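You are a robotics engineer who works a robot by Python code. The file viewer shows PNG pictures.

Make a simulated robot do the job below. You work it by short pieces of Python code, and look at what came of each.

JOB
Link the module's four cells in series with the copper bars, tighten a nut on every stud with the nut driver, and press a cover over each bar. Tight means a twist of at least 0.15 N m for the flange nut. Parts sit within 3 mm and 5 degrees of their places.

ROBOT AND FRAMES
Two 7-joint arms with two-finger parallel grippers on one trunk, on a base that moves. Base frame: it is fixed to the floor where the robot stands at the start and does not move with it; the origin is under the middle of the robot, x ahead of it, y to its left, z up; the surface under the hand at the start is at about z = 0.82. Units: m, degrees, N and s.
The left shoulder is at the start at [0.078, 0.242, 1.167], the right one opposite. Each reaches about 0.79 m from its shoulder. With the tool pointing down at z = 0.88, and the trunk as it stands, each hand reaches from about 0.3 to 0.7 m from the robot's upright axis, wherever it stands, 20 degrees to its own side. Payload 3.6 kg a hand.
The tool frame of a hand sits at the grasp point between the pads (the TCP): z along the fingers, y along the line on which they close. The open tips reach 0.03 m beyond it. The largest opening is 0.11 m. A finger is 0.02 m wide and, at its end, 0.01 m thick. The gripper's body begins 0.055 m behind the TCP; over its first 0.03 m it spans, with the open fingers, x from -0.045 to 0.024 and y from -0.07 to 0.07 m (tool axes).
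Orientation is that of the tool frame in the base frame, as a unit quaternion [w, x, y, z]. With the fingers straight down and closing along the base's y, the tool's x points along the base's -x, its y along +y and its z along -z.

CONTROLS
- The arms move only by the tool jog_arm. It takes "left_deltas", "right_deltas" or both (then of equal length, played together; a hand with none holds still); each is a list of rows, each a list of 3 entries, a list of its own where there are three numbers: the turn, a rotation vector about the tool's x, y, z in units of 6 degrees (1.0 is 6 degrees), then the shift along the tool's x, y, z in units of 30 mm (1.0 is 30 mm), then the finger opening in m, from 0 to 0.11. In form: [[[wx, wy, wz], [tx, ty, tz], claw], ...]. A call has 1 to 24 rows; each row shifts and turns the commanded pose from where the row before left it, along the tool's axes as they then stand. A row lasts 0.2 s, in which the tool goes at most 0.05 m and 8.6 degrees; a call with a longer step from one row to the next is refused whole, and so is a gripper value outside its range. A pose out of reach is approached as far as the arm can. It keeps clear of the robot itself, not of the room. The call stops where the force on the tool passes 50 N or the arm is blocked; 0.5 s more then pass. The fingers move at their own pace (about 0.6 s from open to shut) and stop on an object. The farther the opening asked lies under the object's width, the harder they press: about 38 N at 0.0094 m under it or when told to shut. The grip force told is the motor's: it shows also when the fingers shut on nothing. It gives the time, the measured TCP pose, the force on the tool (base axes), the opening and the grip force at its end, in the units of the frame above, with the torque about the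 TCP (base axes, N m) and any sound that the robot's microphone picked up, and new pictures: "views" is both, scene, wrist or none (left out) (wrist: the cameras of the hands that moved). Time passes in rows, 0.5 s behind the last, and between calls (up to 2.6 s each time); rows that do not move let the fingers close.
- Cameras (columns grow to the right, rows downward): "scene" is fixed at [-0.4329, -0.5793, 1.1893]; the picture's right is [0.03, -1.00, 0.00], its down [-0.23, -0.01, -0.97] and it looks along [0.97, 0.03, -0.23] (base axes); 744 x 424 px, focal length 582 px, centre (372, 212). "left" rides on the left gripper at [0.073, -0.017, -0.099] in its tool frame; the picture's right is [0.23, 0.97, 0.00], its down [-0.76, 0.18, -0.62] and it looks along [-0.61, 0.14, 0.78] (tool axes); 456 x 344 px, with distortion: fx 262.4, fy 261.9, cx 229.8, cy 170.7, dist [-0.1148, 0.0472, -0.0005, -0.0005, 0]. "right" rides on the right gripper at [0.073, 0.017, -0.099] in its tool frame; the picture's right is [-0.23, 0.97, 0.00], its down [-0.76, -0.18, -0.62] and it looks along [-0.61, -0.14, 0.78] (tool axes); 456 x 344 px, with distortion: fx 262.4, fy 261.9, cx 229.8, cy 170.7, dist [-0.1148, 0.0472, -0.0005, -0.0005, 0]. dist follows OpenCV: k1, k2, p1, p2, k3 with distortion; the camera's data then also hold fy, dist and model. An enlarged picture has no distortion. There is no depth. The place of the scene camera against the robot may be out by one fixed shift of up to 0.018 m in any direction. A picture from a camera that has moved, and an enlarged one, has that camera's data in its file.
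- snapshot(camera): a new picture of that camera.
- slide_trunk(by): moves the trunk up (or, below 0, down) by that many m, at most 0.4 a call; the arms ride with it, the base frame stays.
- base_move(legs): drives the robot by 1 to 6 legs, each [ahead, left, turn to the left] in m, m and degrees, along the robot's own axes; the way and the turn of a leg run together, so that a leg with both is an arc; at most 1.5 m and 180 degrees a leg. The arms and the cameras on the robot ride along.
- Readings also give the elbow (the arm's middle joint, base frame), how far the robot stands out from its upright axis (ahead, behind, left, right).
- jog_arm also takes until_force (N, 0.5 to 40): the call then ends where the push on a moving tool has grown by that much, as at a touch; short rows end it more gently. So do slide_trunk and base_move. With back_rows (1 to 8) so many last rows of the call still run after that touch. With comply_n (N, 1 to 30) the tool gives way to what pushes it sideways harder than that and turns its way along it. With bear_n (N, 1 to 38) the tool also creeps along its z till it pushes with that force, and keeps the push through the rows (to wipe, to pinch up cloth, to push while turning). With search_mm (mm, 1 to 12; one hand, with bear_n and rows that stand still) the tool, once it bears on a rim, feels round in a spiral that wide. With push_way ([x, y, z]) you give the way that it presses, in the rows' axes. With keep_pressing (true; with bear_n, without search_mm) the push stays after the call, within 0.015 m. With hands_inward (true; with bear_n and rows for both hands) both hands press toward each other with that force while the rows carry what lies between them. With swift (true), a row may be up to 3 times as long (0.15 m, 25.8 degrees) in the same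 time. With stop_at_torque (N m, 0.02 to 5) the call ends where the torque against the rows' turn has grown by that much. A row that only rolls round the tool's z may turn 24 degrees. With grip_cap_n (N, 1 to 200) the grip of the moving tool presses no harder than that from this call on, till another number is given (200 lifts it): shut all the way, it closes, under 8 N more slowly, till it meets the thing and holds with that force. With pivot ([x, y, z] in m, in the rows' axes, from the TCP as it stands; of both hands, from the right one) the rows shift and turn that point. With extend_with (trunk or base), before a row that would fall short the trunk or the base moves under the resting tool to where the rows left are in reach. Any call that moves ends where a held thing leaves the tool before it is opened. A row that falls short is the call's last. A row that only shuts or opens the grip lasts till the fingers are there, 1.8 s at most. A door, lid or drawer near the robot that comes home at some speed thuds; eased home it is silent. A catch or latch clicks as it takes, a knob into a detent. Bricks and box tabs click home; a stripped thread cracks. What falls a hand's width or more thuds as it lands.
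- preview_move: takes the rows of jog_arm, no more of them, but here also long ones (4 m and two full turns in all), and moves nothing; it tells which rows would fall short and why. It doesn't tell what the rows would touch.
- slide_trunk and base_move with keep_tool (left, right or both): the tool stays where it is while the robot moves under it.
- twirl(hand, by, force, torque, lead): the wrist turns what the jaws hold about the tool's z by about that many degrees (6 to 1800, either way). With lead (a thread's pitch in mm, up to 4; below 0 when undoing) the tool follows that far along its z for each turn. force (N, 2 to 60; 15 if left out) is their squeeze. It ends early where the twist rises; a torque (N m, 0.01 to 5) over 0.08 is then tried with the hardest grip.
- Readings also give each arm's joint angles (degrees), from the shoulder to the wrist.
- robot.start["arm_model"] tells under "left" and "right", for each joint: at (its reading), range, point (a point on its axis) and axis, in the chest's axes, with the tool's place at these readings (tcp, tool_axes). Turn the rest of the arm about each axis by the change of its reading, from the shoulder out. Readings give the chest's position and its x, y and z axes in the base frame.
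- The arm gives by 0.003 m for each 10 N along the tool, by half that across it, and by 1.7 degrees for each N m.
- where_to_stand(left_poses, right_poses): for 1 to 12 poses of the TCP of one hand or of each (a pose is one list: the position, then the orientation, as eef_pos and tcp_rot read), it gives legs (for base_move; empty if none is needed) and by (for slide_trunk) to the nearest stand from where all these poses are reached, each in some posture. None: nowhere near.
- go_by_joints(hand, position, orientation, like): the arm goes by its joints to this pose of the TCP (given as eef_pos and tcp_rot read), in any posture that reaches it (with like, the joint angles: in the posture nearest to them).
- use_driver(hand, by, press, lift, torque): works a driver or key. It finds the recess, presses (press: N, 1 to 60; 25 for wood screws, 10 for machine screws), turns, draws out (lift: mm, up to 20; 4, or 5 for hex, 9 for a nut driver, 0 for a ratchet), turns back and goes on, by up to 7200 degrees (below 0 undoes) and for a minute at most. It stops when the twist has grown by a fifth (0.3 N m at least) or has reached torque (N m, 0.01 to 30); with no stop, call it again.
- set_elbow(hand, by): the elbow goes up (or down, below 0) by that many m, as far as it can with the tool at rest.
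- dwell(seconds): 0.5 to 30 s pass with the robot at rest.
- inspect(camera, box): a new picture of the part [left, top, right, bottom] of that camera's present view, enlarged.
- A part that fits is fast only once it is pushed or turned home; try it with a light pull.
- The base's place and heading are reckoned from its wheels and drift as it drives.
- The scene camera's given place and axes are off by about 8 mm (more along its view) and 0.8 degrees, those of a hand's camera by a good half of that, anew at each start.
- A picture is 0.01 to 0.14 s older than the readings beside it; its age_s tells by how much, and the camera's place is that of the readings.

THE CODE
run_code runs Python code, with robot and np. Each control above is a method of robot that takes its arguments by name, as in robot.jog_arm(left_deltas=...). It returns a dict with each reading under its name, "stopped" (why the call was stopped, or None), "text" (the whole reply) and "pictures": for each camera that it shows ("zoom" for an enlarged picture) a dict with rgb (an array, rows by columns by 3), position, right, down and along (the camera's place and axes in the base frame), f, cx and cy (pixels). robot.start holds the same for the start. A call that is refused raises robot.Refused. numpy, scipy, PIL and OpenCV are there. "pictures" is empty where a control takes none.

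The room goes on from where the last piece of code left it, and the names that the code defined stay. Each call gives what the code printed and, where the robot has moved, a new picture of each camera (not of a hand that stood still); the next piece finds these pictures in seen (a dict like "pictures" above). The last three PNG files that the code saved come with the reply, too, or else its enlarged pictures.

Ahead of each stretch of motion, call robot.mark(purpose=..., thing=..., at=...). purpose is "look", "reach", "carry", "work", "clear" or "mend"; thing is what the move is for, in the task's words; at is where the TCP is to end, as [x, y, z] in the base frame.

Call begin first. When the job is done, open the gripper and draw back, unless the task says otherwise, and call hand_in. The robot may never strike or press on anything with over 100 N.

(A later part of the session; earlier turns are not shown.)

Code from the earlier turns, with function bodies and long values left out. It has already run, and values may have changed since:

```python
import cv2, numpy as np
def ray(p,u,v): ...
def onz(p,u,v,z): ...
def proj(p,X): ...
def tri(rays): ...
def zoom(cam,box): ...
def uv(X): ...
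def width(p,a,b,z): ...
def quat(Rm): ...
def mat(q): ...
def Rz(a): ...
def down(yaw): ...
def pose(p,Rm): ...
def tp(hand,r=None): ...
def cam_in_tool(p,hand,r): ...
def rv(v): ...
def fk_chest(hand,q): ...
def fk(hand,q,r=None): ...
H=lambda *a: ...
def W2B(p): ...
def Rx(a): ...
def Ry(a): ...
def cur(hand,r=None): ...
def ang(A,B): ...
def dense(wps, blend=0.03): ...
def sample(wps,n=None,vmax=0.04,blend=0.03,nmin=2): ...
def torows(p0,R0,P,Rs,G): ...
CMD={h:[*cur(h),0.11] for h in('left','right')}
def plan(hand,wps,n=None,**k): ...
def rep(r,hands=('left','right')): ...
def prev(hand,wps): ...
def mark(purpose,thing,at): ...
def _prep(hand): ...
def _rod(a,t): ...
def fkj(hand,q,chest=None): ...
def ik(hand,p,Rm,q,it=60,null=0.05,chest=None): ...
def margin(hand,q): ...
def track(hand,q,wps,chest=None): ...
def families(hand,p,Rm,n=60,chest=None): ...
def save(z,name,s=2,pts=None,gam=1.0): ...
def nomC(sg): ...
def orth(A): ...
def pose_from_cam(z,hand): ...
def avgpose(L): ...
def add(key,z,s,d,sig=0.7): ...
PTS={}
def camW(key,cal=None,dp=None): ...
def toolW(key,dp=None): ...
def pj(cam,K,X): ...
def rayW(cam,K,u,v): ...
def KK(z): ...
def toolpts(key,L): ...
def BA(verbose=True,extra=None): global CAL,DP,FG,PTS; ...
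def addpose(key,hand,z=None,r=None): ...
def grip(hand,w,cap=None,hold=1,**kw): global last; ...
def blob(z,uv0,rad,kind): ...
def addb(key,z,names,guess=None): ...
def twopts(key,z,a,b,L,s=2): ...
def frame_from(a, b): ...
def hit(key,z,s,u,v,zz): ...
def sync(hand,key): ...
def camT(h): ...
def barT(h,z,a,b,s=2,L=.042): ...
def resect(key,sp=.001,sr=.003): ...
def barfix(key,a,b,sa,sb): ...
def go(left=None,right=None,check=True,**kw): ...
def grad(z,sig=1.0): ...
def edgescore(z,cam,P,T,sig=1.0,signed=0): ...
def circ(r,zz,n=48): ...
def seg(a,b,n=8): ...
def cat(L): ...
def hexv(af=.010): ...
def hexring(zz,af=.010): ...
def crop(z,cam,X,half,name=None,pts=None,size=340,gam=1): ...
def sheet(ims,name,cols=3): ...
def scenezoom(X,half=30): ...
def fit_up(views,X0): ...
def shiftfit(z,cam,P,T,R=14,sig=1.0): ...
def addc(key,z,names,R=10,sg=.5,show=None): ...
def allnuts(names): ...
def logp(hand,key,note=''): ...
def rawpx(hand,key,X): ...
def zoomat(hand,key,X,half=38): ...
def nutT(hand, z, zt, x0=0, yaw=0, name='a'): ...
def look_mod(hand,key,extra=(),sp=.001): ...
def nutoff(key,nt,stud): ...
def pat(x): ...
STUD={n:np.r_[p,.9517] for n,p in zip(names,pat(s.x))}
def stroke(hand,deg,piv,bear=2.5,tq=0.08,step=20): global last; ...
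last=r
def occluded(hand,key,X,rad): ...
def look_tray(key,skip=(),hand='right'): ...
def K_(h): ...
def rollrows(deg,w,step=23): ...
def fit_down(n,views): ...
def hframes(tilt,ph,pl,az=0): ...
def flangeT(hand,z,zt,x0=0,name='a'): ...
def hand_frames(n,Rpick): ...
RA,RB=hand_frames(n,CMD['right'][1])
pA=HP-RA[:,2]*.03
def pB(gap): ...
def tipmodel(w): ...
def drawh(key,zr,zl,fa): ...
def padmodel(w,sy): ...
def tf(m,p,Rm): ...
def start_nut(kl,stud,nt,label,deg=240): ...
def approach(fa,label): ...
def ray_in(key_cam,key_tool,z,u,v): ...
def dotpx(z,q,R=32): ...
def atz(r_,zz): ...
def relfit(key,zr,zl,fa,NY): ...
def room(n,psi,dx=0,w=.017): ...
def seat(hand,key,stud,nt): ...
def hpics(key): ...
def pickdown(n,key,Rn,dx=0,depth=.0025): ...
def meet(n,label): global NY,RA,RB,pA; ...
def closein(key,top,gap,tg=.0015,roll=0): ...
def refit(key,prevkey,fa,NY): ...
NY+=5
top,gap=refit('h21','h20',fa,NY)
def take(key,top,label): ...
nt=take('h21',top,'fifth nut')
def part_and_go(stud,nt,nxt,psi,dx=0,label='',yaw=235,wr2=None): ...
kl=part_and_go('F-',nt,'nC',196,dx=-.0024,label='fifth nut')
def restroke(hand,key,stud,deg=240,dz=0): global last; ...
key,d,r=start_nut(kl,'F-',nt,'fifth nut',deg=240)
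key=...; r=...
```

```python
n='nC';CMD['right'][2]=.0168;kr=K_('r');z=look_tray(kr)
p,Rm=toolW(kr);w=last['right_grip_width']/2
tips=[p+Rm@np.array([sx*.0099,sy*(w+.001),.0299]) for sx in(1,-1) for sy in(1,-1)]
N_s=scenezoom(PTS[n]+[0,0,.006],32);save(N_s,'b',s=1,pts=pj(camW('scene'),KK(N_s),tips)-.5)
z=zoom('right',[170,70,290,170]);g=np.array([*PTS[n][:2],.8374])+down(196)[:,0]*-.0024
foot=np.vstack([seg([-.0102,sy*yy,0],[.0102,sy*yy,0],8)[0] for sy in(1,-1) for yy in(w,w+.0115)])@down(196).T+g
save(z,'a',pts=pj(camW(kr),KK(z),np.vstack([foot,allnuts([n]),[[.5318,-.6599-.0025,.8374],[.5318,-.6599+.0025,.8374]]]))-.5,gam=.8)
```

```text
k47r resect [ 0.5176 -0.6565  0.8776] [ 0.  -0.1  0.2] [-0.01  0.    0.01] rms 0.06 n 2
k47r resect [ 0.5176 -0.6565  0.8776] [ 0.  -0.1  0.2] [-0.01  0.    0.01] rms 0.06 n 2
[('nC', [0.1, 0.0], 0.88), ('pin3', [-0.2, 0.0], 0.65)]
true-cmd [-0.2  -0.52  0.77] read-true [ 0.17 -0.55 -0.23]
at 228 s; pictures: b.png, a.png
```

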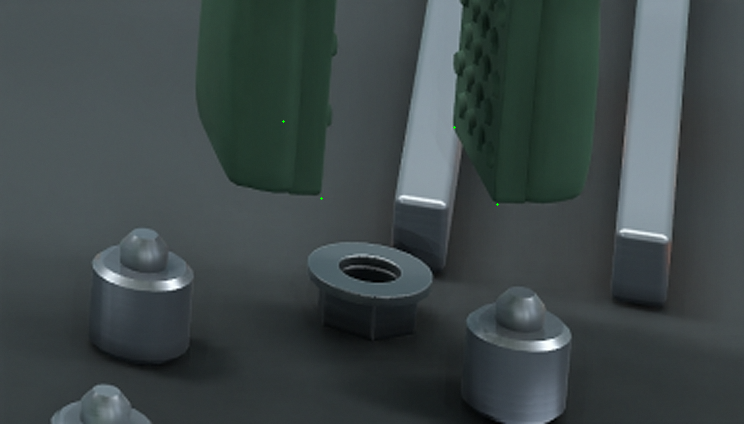

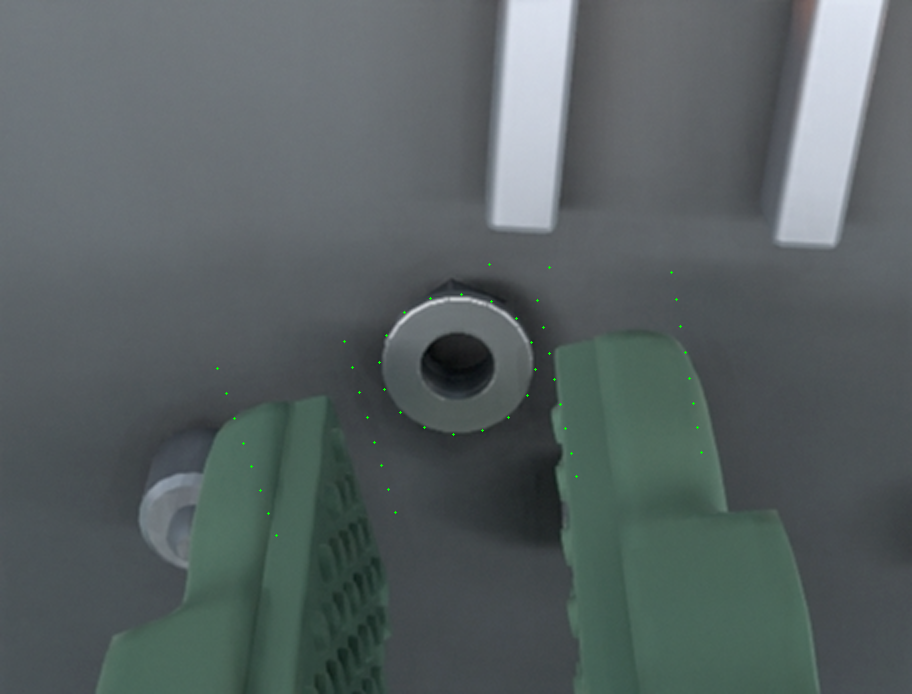

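```python
re=hit(kr,z,2,521,232,.8374);print(re)
def room(n,psi,dx=0,w=.017):
    Rm=down(psi);X=PTS[n]+Rm[:,0]*dx;out=[]
    obst=[(PTS['pin%d'%i],.0055) for i in range(1,7)]+[(np.array([u,v+s,.83]),0) for u in np.arange(re[0]-.0005,.58,.001) for v in(re[1],re[1]-.0238) for s in(-.0027,0,.0027)]
    for P,r_ in obst:
        q=np.abs(Rm.T@(P-X))[:2];dd=np.maximum([q[0]-.0102,max(q[1]-(w/2+.0115),.0064-q[1])],0);out.append(np.linalg.norm(dd)-r_)
    return min(out)*1000
L=sorted([(round(room(n,ps,dx),1),ps,round(dx*1000,1)) for ps in range(184,204,2) for dx in np.arange(-.003,.0031,.0005)],reverse=True)[:6];print(L)
_,ps,dx=L[0]
mark('reach','sixth nut',PTS[n]+[0,0,.0274])
kr,z,zt=pickdown(n,kr,down(ps),dx=dx/1000)
fa=flangeT('right',z,zt,x0=-dx/1000,name='a')
N_s=scenezoom(PTS[n]+[0,0,.003],30);p,Rm=toolW(kr);w=last['right_grip_width']/2
save(N_s,'b',s=1,pts=pj(camW('scene'),KK(N_s),[p+Rm@np.array([sx*.0099,sy*(w+.001),.0299]) for sx in(1,-1) for sy in(1,-1)])-.5,gam=.7)
```

```text
[ 0.5347 -0.6599  0.8374]
[(np.float64(2.4), 202, np.float64(-2.5)), (np.float64(2.4), 202, np.float64(-3.0)), (np.float64(2.2), 202, np.float64(-2.0)), (np.float64(2.1), 200, np.float64(-1.5)), (np.float64(2.1), 200, np.float64(-2.0)), (np.float64(2.1), 200, np.float64(-2.5))]
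t 230.5 stopped: None
right p [ 0.5187 -0.6564  0.8606] err mm [ 0.9 -0.2 -0.6] rot [-0.25  0.03 -0.12] F [-0.5 -0.6  0.2] M [ 0.02  0.01 -0.01] w 0.017 gf 0.0 q [88.5, 66.0, -100.2, 117.0, -129.5, 88.7, 4.8]
  | right joints allow a turn about the tool's z of: [190.0, -180.0]
k48r resect [ 0.5177 -0.6565  0.8616] [-0.2 -0.2  0.6] [-0.04  0.01 -0.03] rms 0.17 n 2
k48r resect [ 0.5177 -0.6565  0.8616] [-0.1 -0.2  0.6] [-0.04  0.01 -0.04] rms 0.2 n 2
[('nC', [0.0, 0.3], 0.92), ('pin3', [-0.1, -0.6], 0.65)]
true-cmd [-0.03 -0.26  0.45] read-true [ 0.96  0.11 -1.  ]
off [-0.0306 -0.263   0.7498]
t 231.4 stopped: None
right p [ 0.5185 -0.6557  0.8595] err mm [ 0.8  0.5 -1.4] rot [ 0.55 -0.16 -0.12] F [0.3 0.4 0.1] M [-0.01  0.02  0.02] w 0.017 gf 0.1 q [87.9, 66.5, -100.0, 117.0, -129.2, 87.6, 4.8]
  | right joints allow a turn about the tool's z of: [190.0, -180.0]
k49r resect [ 0.5172 -0.6565  0.8599] [-0.6 -0.3 -0.4] [ 0.02  0.   -0.  ] rms 0.22 n 2
k49r resect [ 0.5173 -0.6565  0.8599] [-0.6 -0.3 -0.4] [ 0.02  0.   -0.  ] rms 0.21 n 2
[('nC', [-0.2, -0.1], 0.94), ('pin3', [0.4, 0.3], 0.67)]
true-cmd [-0.5  -0.3  -0.96] read-true [ 1.29  0.84 -0.39]
off [-0.4953 -0.3033 -0.9582]
t 232.3 stopped: None
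right p [ 0.5194 -0.6559  0.8618] err mm [2.1 0.6 1.9] rot [ 0.28 -0.04  0.19] F [-0.2  0.7  1.7] M [ 0.03  0.01 -0.02] w 0.0129 gf 7.8 q [88.0, 66.4, -100.0, 116.8, -129.0, 87.6, 4.3]
  | right joints allow a turn about the tool's z of: [190.0, -180.0]
k50r resect [ 0.5181 -0.6568  0.8604] [ 0.3 -0.4 -0. ] [-0.   -0.    0.01] rms 0.05 n 1
k50r resect [ 0.5181 -0.6568  0.8604] [ 0.3 -0.4 -0. ] [-0.   -0.    0.01] rms 0.05 n 1
[('pin3', [-0.2, 0.1], 0.65)]
true-cmd [ 0.89 -0.27  0.55] read-true [1.23 0.86 1.36]
flange in tool [ 2.67 -0.1  26.99] 0.89
at 232 s; pictures: scene, right, a.png, b.png
```

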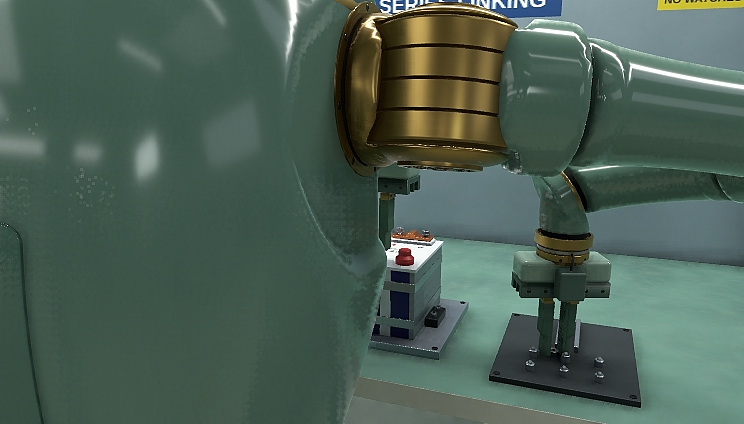

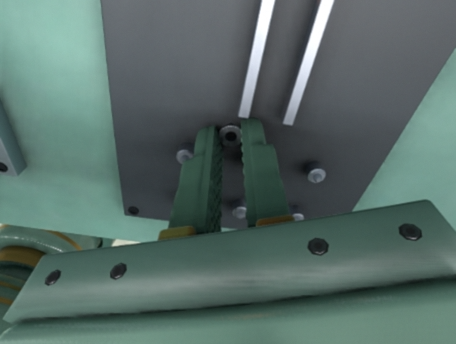

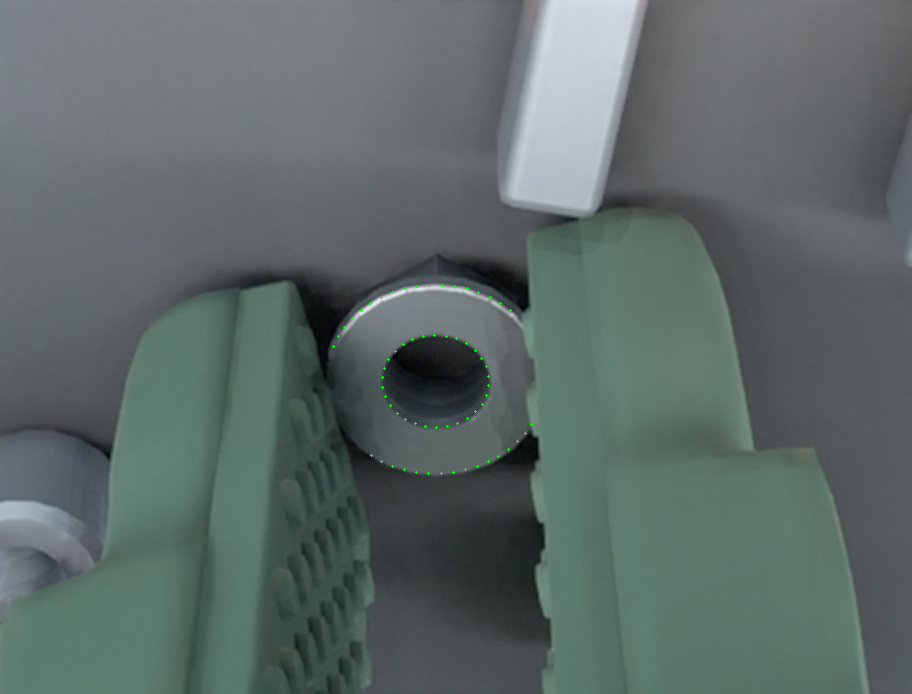

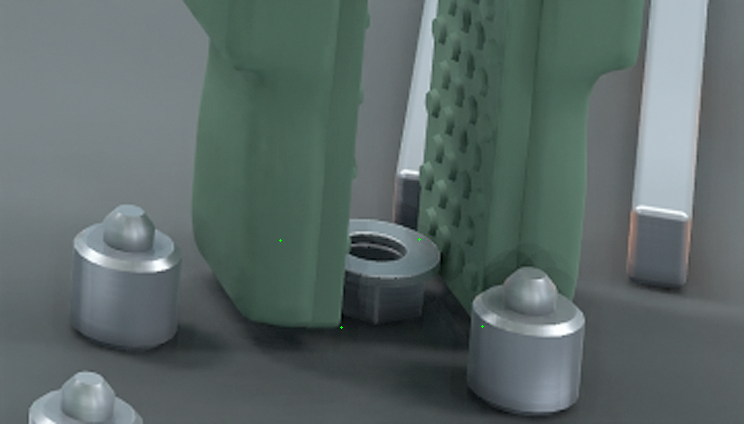

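```python
r=meet(n,'sixth nut')
fa=flangeT('right',zoom('right',[195,95,271,171]),zt,x0=fa[0],name='c');fa[1]=-.0001
zr,zl=hpics('h30');top,gap=relfit('h30',zr,zl,fa,NY)
```

```text
left roll 75.0 0.0008321622029825448
t 237.1 stopped: None
left p [ 0.5091 -0.5103  1.0932] err mm [-0.9  0.3 -0.9] rot [ 0.29 -0.02 -0.19] F [ 0.2 -0.3 -0.1] M [-0.    0.03  0.03] w 0.0178 gf 0.0 q [107.7, 11.8, -93.1, 104.5, -96.1, 37.2, -19.3]
right p [ 0.5128 -0.5667  1.0508] err mm [ 2.8  2.8 -2. ] rot [-0.15 -0.02  0.22] F [-0.9 -0.3  0.1] M [-0.01 -0.01 -0.01] w 0.0129 gf 7.2 q [65.0, 66.8, -90.4, 101.1, -0.3, 95.0, -74.2]
  | left joints allow a turn about the tool's z of: [150.0, -230.0]
  | right joints allow a turn about the tool's z of: [270.0, -160.0]
flange in tool [ 2.44 -0.05 26.99] 0.65
dots 93 21 res [ 0.6 -0.7 -0.5  0.7] t [-1.98 -1.56 -0.54]
shift [1.3 0.5] [-0.1 -2.5] score 0.71 0.68 res px [ 0.5 -0.7 -0.5  0.7] t mm [0.26 0.06 0.08]
shift [-0.4  0.6] [ 0.5 -0.8] score 0.71 0.68 res px [ 0.5 -0.7 -0.5  0.7] t mm [ 0.01  0.01 -0.  ]
hex top in left tool [-2.59 -5.04 37.24] tip gap 10.44
at 237 s; pictures: scene, right, left, c.png, a.png, b.png
```

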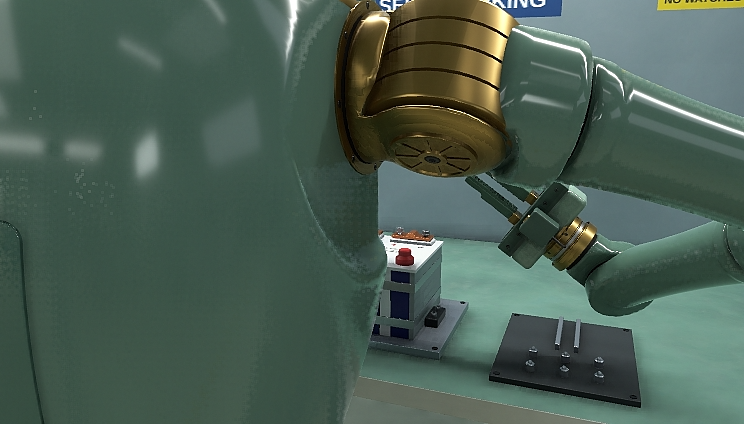

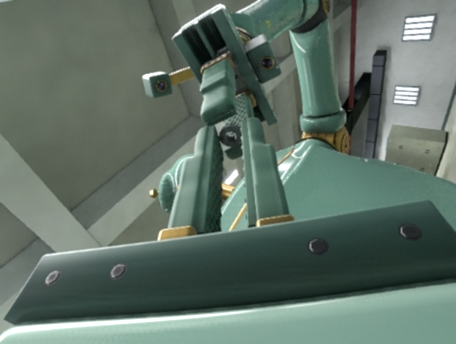

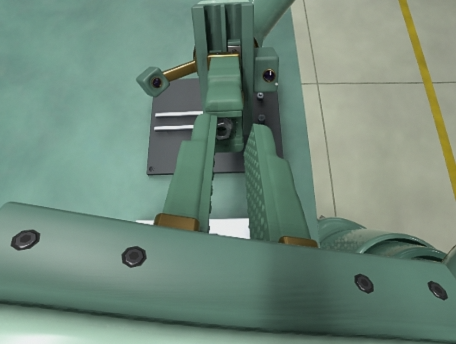

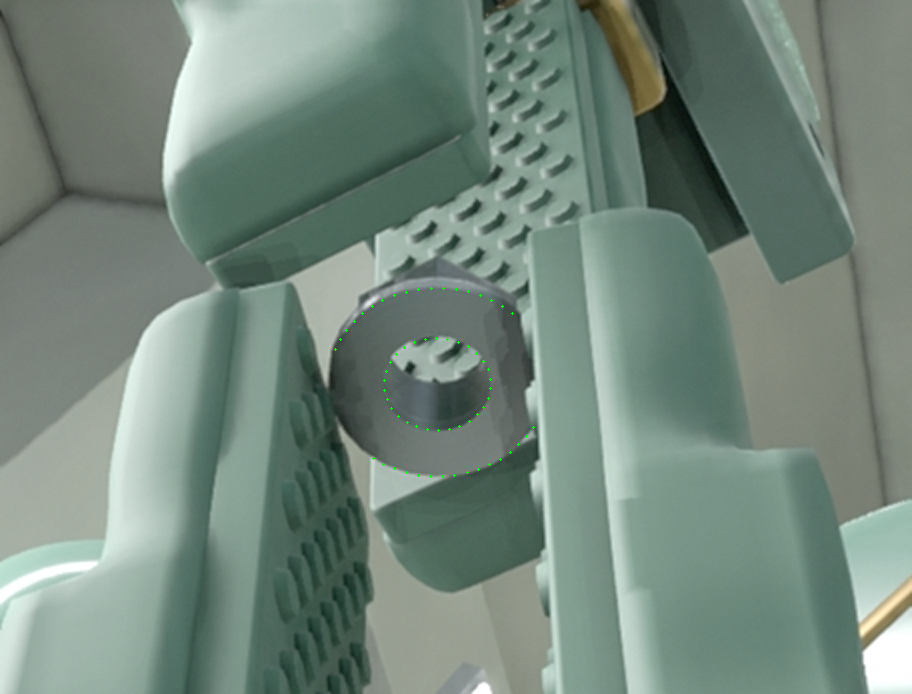

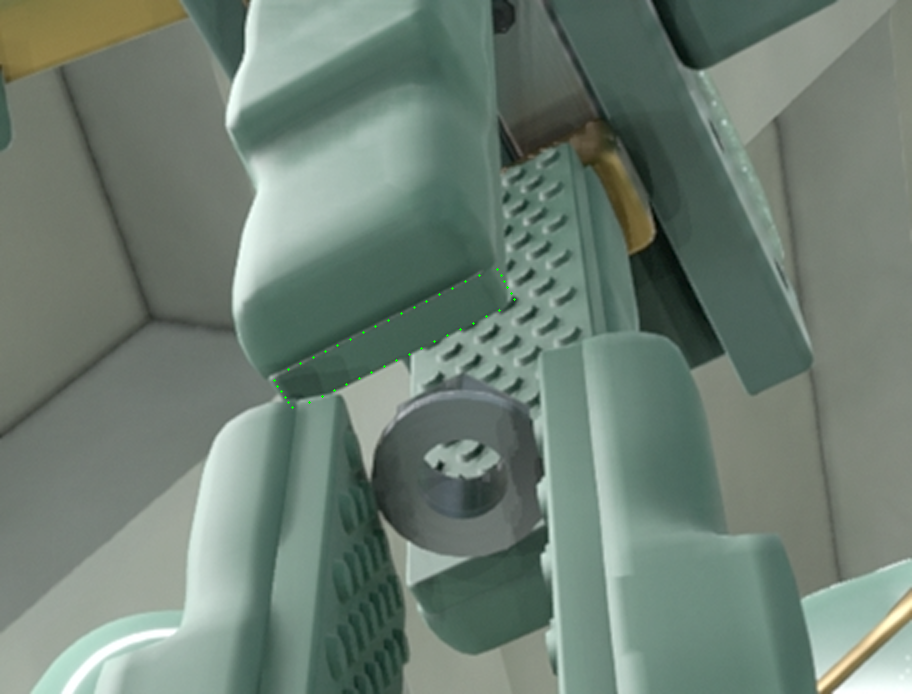

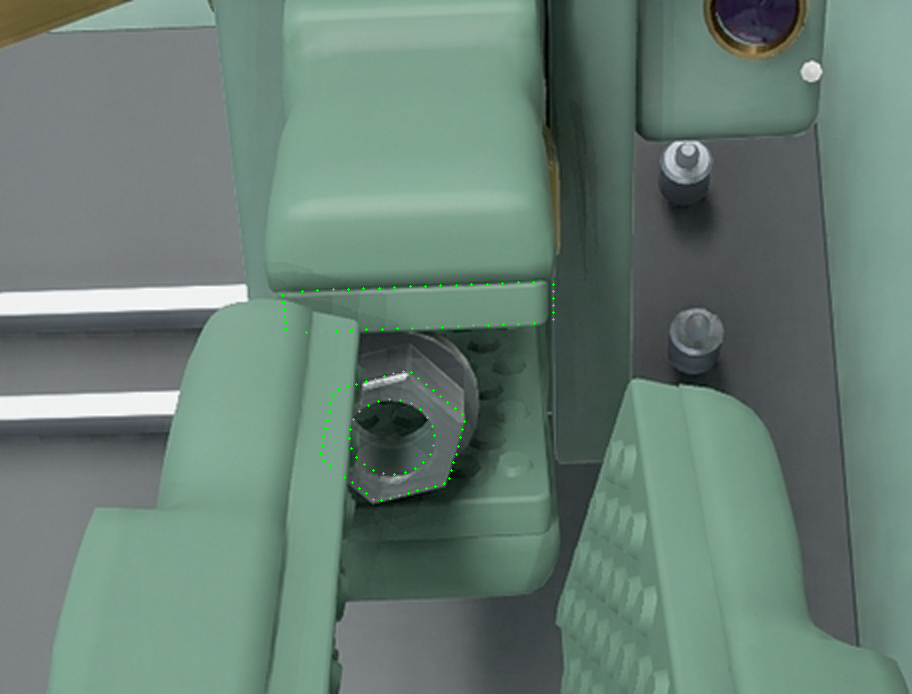

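```python
mark('reach','sixth nut',pB(.001))
r=closein('h30',top,gap,tg=.0010,roll=1);NY-=1
top,gap=refit('h31','h30',fa,NY)
```

```text
t 238.2 stopped: None
left p [ 0.5149 -0.5163  1.0869] err mm [ 1.3  2.8 -0.1] rot [ 0.46  0.23 -0.12] F [ 0.2  0.1 -0.3] M [-0.01  0.03  0.01] w 0.0178 gf 0.0 q [106.8, 10.4, -93.4, 102.3, -95.3, 37.2, -22.0]
  | left joints allow a turn about the tool's z of: [150.0, -240.0]
shift [-0.5 -3.8] [ 2.2 -3.3] score 0.83 0.76 res px [ 0.3 -0.5 -0.3  0.5] t mm [-0.    0.77  0.22]
shift [-0.3  0.5] [ 0.2 -0.5] score 0.83 0.76 res px [ 0.3 -0.5 -0.3  0.5] t mm [0.   0.   0.02]
hex top in left tool [ 0.23 -0.07 28.58] tip gap 1.77
at 238 s; pictures: scene, left, a.png, b.png
```

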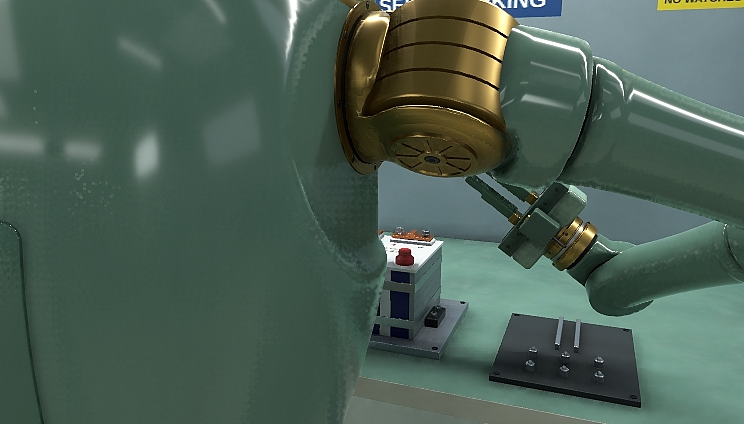

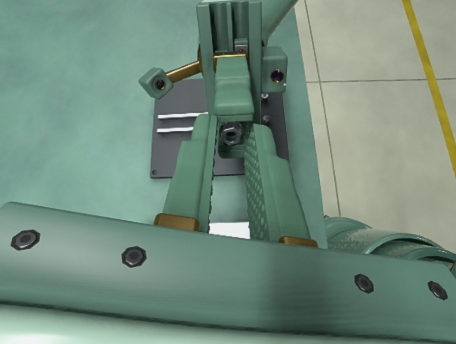

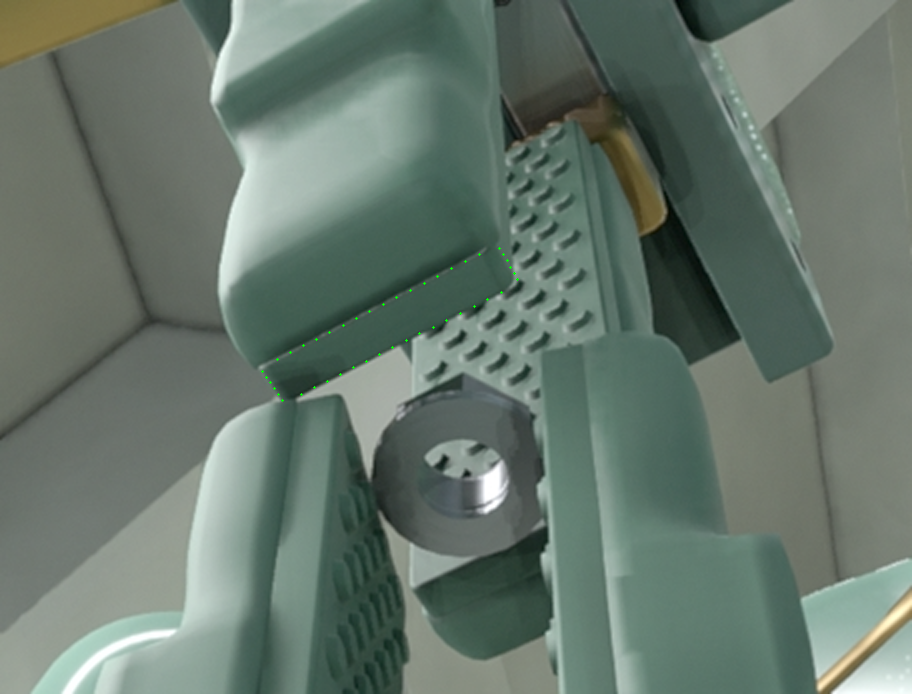

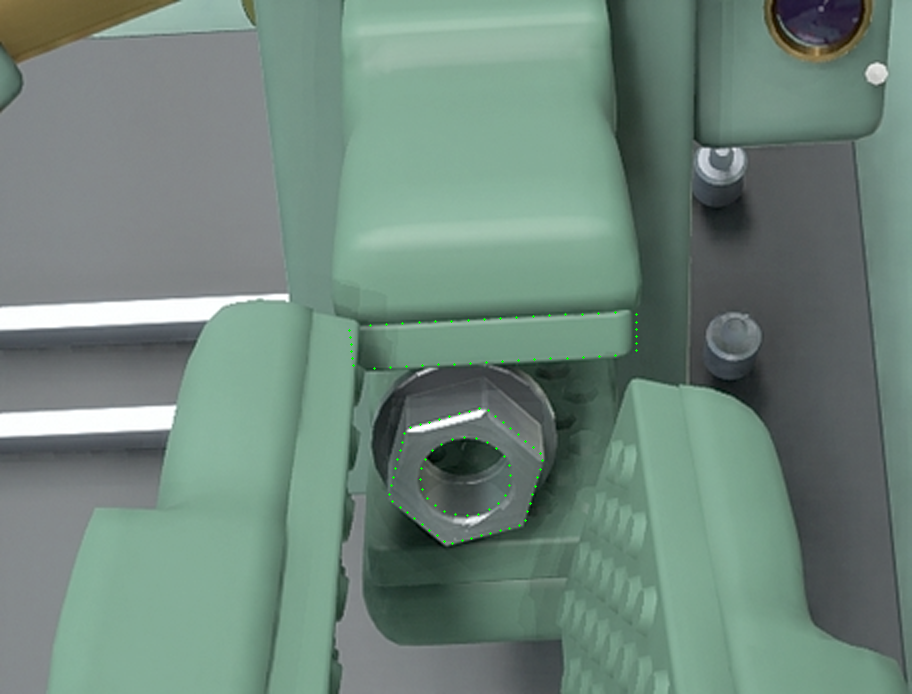

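```python
pa,Ra=toolW('h31r');pb,Rb=toolW('h31l')
q=Rb.T@Ra@Rz(NY)@[1,0,0];print(NY,(np.degrees(np.arctan2(q[1],q[0]))-90+30)%60-30)
zl=zoom('left',[185,75,275,165]);cam=camT('left')
Vx=hexv()@Rz(90).T+top
print(pj(cam,KK(zl),Vx[:6])*2)
obs=np.array([(484,407),(543,456),(525,523),(448,545),(388,494),(408,430)])
P=[]
for u,v in obs:
    o,d=rayW(cam,KK(zl),(u+.5)/2,(v+.5)/2);P.append(o+d*(top[2]-o[2])/d[2])
P=np.array(P);c=P.mean(0);print(c*1000,(np.degrees(np.arctan2((P-c)[:,1],(P-c)[:,0]))+30)%60-30)
```

```text
-15.999167837797046 -0.08529668229866161
[[524.2194 524.5315]
 [447.9659 544.574 ]
 [388.716  498.1585]
 [405.4186 428.675 ]
 [484.6155 406.8911]
 [544.1177 456.385 ]]
[ 0.2624 -0.0272 28.5764] [-0.389  -0.0036 -0.7976 -0.1329  2.8816 -0.0675]
at 238 s; pictures: 765_zoom.png
```

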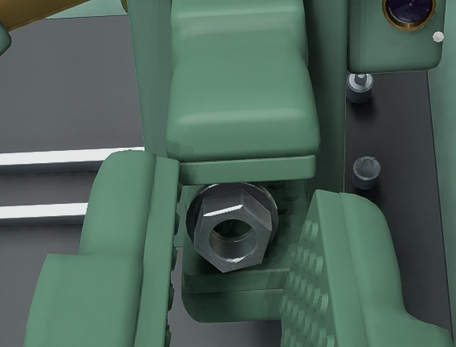

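```python
r=closein('h31',top*[0,0,1],gap,tg=.0005)
top,gap=refit('h32','h31',fa,NY)
```

```text
t 238.8 stopped: None
left p [ 0.5148 -0.519   1.0873] err mm [1.2 0.2 0.8] rot [0.36 0.23 0.06] F [-0.2 -0.1  0.3] M [ 0.02 -0.03  0.02] w 0.0178 gf 0.0 q [106.8, 10.2, -93.4, 102.1, -95.4, 37.1, -21.8]
  | left joints allow a turn about the tool's z of: [150.0, -240.0]
shift [-0.6  5.4] [-2.9 -0.1] score 0.84 0.72 res px [ 0.9 -1.3 -0.9  1.4] t mm [ 0.01 -0.46  0.35]
shift [-0.9  1.3] [-0.5 -0.6] score 0.84 0.72 res px [ 0.5 -0.7 -0.5  0.8] t mm [-0.06  0.02  0.22]
hex top in left tool [-0.47  0.08 27.27] tip gap 0.47
at 239 s; pictures: scene, a.png, b.png
```

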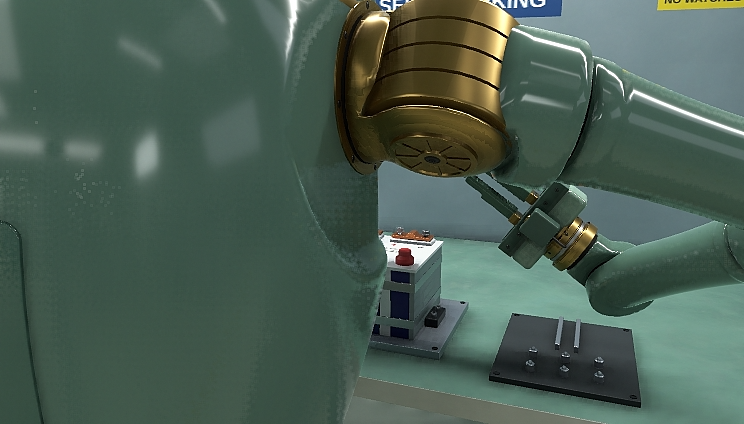

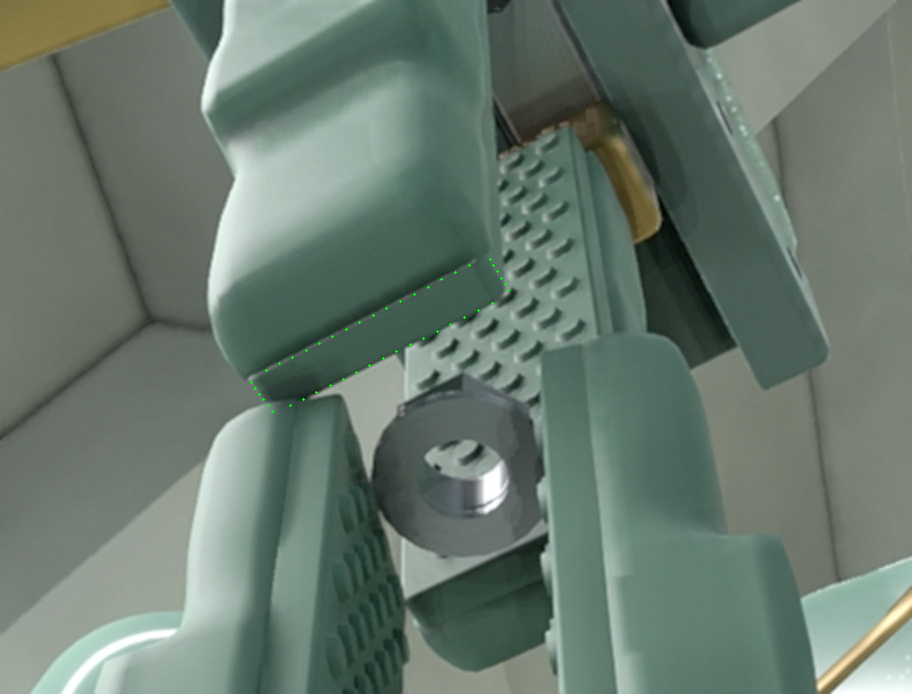

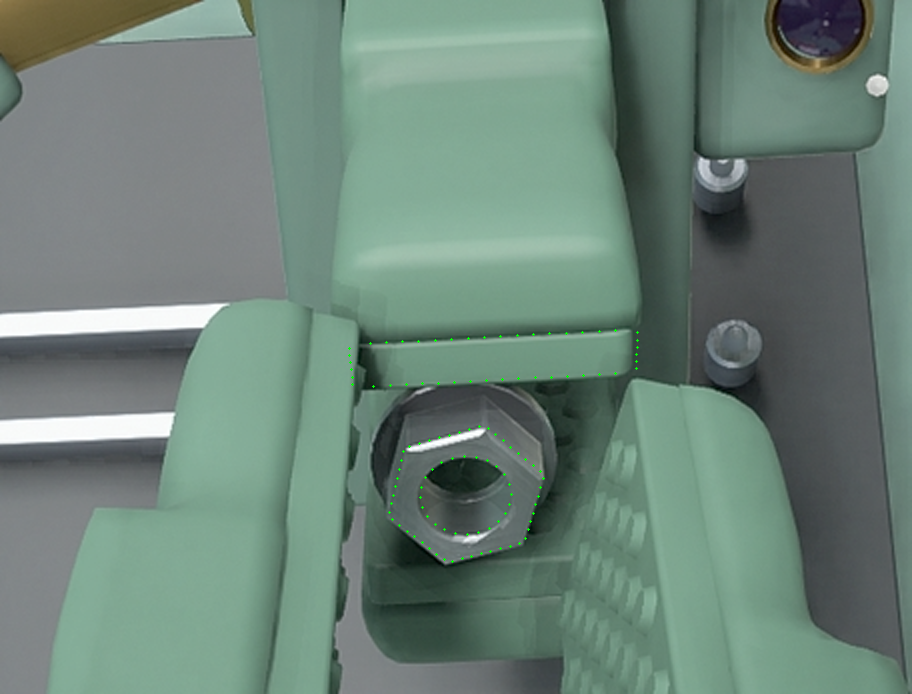

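```python
nt=take('h32',top,'sixth nut')
qR=np.array(last['right_joint angles']);qL=np.array(last['left_joint angles'])
for zz in(1.15,):
    for yaw in(180,):
        wps=[CMD['right'][:2],([.50,-.66,1.08],down(yaw)),([.55,-.22,1.13],down(yaw)),([.55,-.22,1.19],down(yaw))]+[([*STUD[s][:2],zz],down(yaw)) for s in('B1','B4','F-','F+')]
        w,mm,out=track('right',qR,wps);print(zz,yaw,round(w,4),mm)
        for o in out:print('   ',*o)
RL=np.stack([[0,0,-1.],np.cross([0,-1.,0],[0,0,-1.]),[0,-1.,0]],1)
for yaw,RLx in((0,RL),(180,RL@Rz(180))):
    wps=[CMD['left'][:2],([.55,-.3,1.05],down(0 if yaw==0 else 150)),([.665,.033,.95],down(yaw)),([.665,.033,.855],down(yaw)),([.64,.0,1.0],down(yaw)),([.55,-.22,1.07],RLx)]
    w,mm,out=track('left',qL,wps);print(yaw,round(w,4),mm)
    for o in out:print('   ',*o)
```

```text
t 239.9 stopped: None
left p [ 0.5146 -0.5187  1.087 ] err mm [ 1.1  1.1 -0.1] rot [0.36 0.23 0.06] F [ 1.1  0.5 -0.4] M [ 0.01 -0.02  0.05] w 0.0095 gf 23.4 q [106.7, 10.2, -93.4, 102.2, -95.5, 37.0, -21.7]
  | left joints allow a turn about the tool's z of: [150.0, -240.0]
t 240.8 stopped: None
right p [ 0.5126 -0.568   1.051 ] err mm [ 2.6  1.6 -1.8] rot [-0.17  0.08  0.17] F [ 0.4  0.  -0.1] M [-0.01  0.03  0.01] w 0.017 gf 0.1 q [64.9, 66.9, -90.4, 101.1, -0.3, 95.0, -74.1]
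  | right joints allow a turn about the tool's z of: [270.0, -160.0]
t 240.8 stopped: None
left p [ 0.515  -0.519   1.0871] err mm [1.4 0.7 0. ] rot [0.17 0.25 0.1 ] F [-0.4  0.4  1.4] M [-0.04 -0.    0.02] w 0.0089 gf 23.3 q [106.6, 10.2, -93.4, 102.1, -95.5, 37.0, -21.8]
  | right joints allow a turn about the tool's z of: [270.0, -160.0]
nut top in tool [-0.39  0.03 27.27] 0.63
1.15 180 0.0 8.660656393738957
    [ 116.   70.  -90.  122. -120.  125.    8.] [ 0.31 -0.87  1.21]
    [126. -12. -97.  65. -96. 110.  39.] [ 0.45 -0.49  1.3 ]
    [133. -14. -97.  56. -94. 118.  30.] [ 0.43 -0.48  1.33]
    [ 127.    3. -101.   68.  -97.  113.   26.] [ 0.46 -0.57  1.31]
    [ 129.   24. -103.   85. -100.  113.   21.] [ 0.44 -0.69  1.31]
    [130.  25. -94. 107. -97. 111.  44.] [ 0.43 -0.69  1.32]
    [130.  18. -93. 102. -96. 110.  47.] [ 0.44 -0.65  1.32]
0 0.4502 0.0
    [ 121.   19. -103.  102. -100.   97. -130.] [ 0.47 -0.02  1.28]
    [ 114.   51. -119.   80. -103.   88. -172.] [0.4  0.13 1.21]
    [ 101.   49. -117.   75. -103.   77. -172.] [0.41 0.12 1.16]
    [ 120.   53. -117.   90. -106.   96. -172.] [0.39 0.13 1.23]
    [  30.   30.   -9.  112.  -88.   84. -172.] [0.31 0.05 0.93]
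180 0.0 25.678857370588204
    [ 120.   20. -102.  102. -102.   98.   20.] [ 0.47 -0.02  1.27]
    [ 104.   53. -104.   80. -115.   97.   -3.] [0.4  0.13 1.18]
    [  91.   51. -101.   75. -115.   85.    0.] [0.41 0.12 1.13]
    [ 110.   55. -102.   90. -117.  105.    2.] [0.39 0.14 1.2 ]
    [ 53.  59. -52. 112. -41.  52. -96.] [0.33 0.16 1.05]
at 241 s; pictures: scene, right, left, a.png, b.png
```

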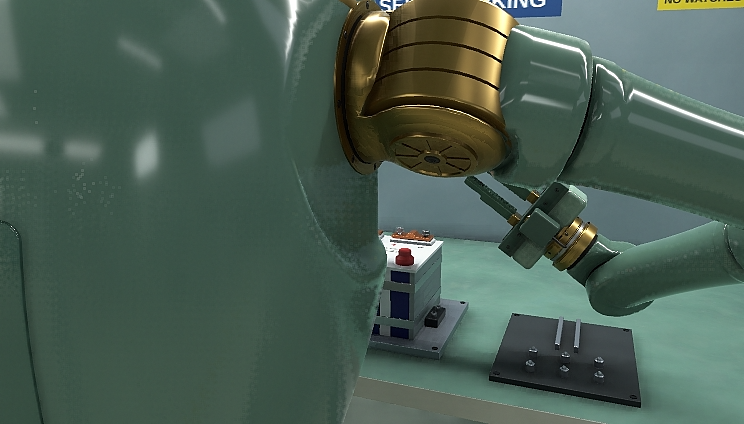

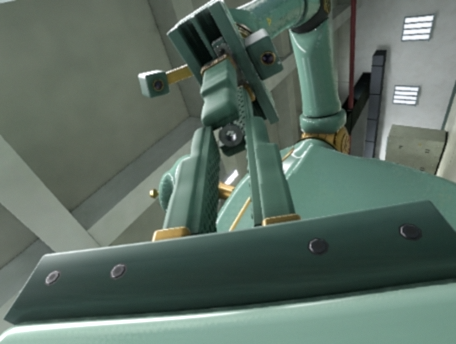

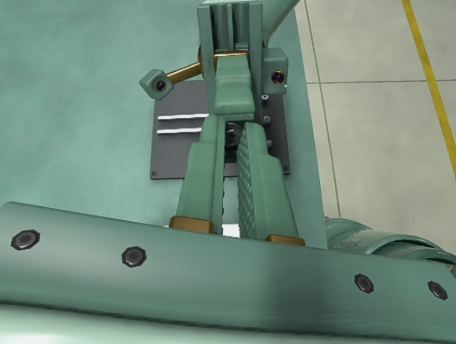

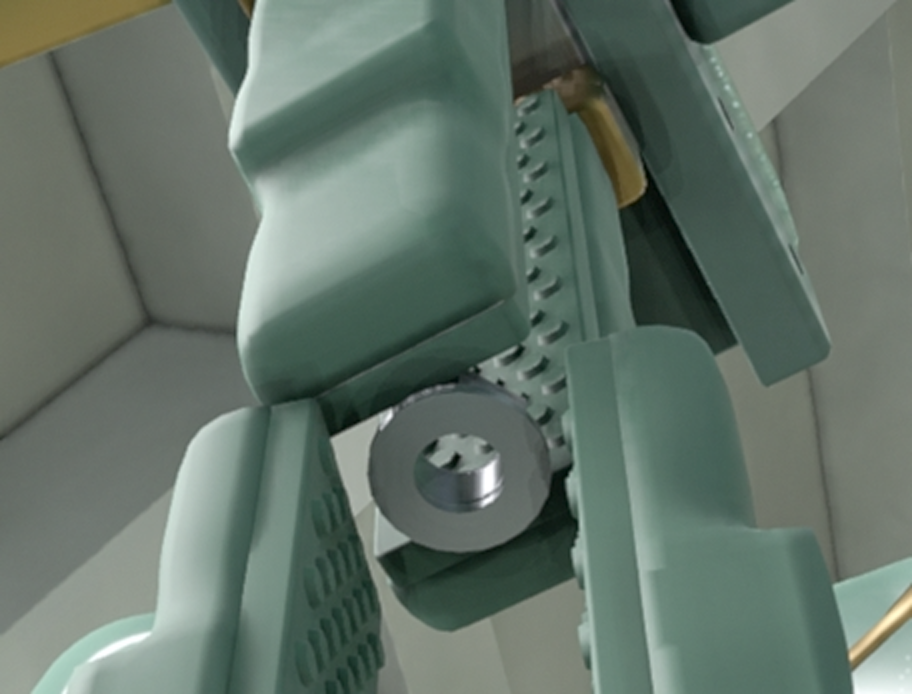

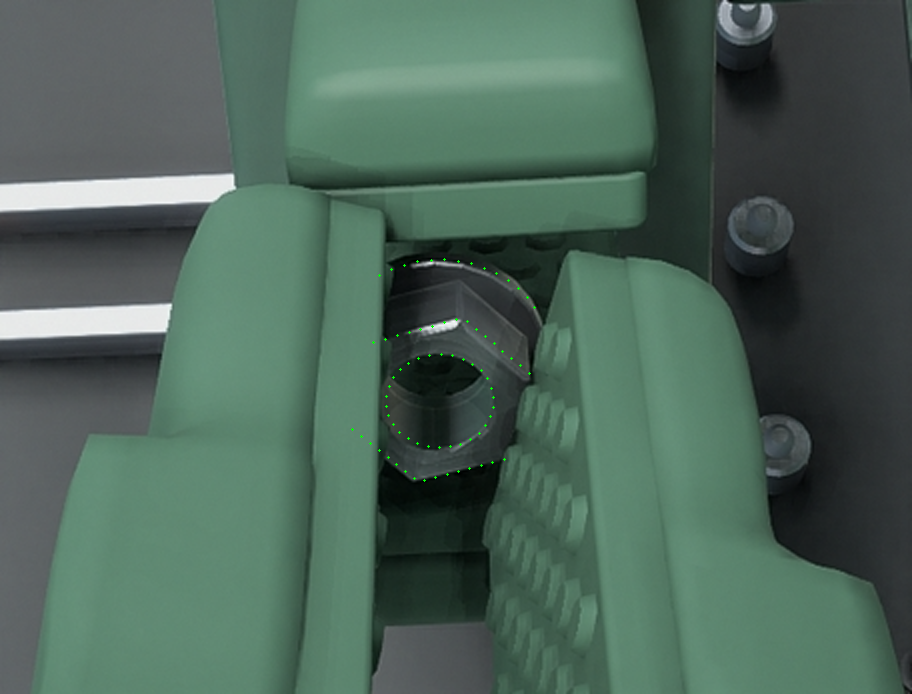

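```python
nt=np.array([-.0005,-.0001,.0273])
kl=part_and_go('F+',nt,None,0,label='sixth nut',wr2=[([.51,-.64,1.06],Rx(80)@down(175),.04),([.53,-.62,1.12],down(140),.06)])
```

```text
t 247.5 stopped: None
left p [ 0.5094 -0.3702  0.9899] err mm [ 1.   0.1 -2.1] rot [ 0.    0.   -0.21] F [-0.6 -0.  -0.4] M [-0.03  0.01  0.02] w 0.0089 gf 23.5 q [119.6, 5.8, -110.3, 102.6, -96.0, 81.5, 122.0]
right p [ 0.5284 -0.6173  1.1204] err mm [-1.6  2.7  0.4] rot [-0.11  0.02 -0.28] F [-0.1  0.1 -0.2] M [ 0.01 -0.02  0.  ] w 0.0595 gf 0.1 q [117.9, 59.0, -86.9, 114.2, -119.9, 129.9, 50.2]
  | left joints allow a turn about the tool's z of: [290.0, -50.0]
  | right joints allow a turn about the tool's z of: [140.0, -220.0]
k51l resect [ 0.5086 -0.3699  0.9896] [-0.2  0.3 -1.4] [-0.05  0.19 -0.18] rms 0.42 n 7
[('p1', [-0.0, 0.19], 48), ('p2', [0.03, 0.0], 48), ('p3', [0.09, -0.05], 48), ('m1', [-0.06, -0.01], 27), ('m2', [-0.01, -0.01], 27), ('m3', [0.0, 0.0], 28), ('m4', [-0.0, -0.06], 28)]
k51l resect [ 0.5086 -0.3699  0.9896] [-0.2  0.3 -1.3] [-0.05  0.19 -0.18] rms 0.41 n 7
true-cmd [ 0.27  0.39 -2.43] read-true [ 0.72 -0.3   0.33]
nut top in tool [-0.77 -0.02 27.3 ] 0.46
nut bottom - stud top [0.16 0.36 4.57] tilt deg [-0.18 -0.06]
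at 248 s; pictures: scene, right, left, a.png, b.png
```

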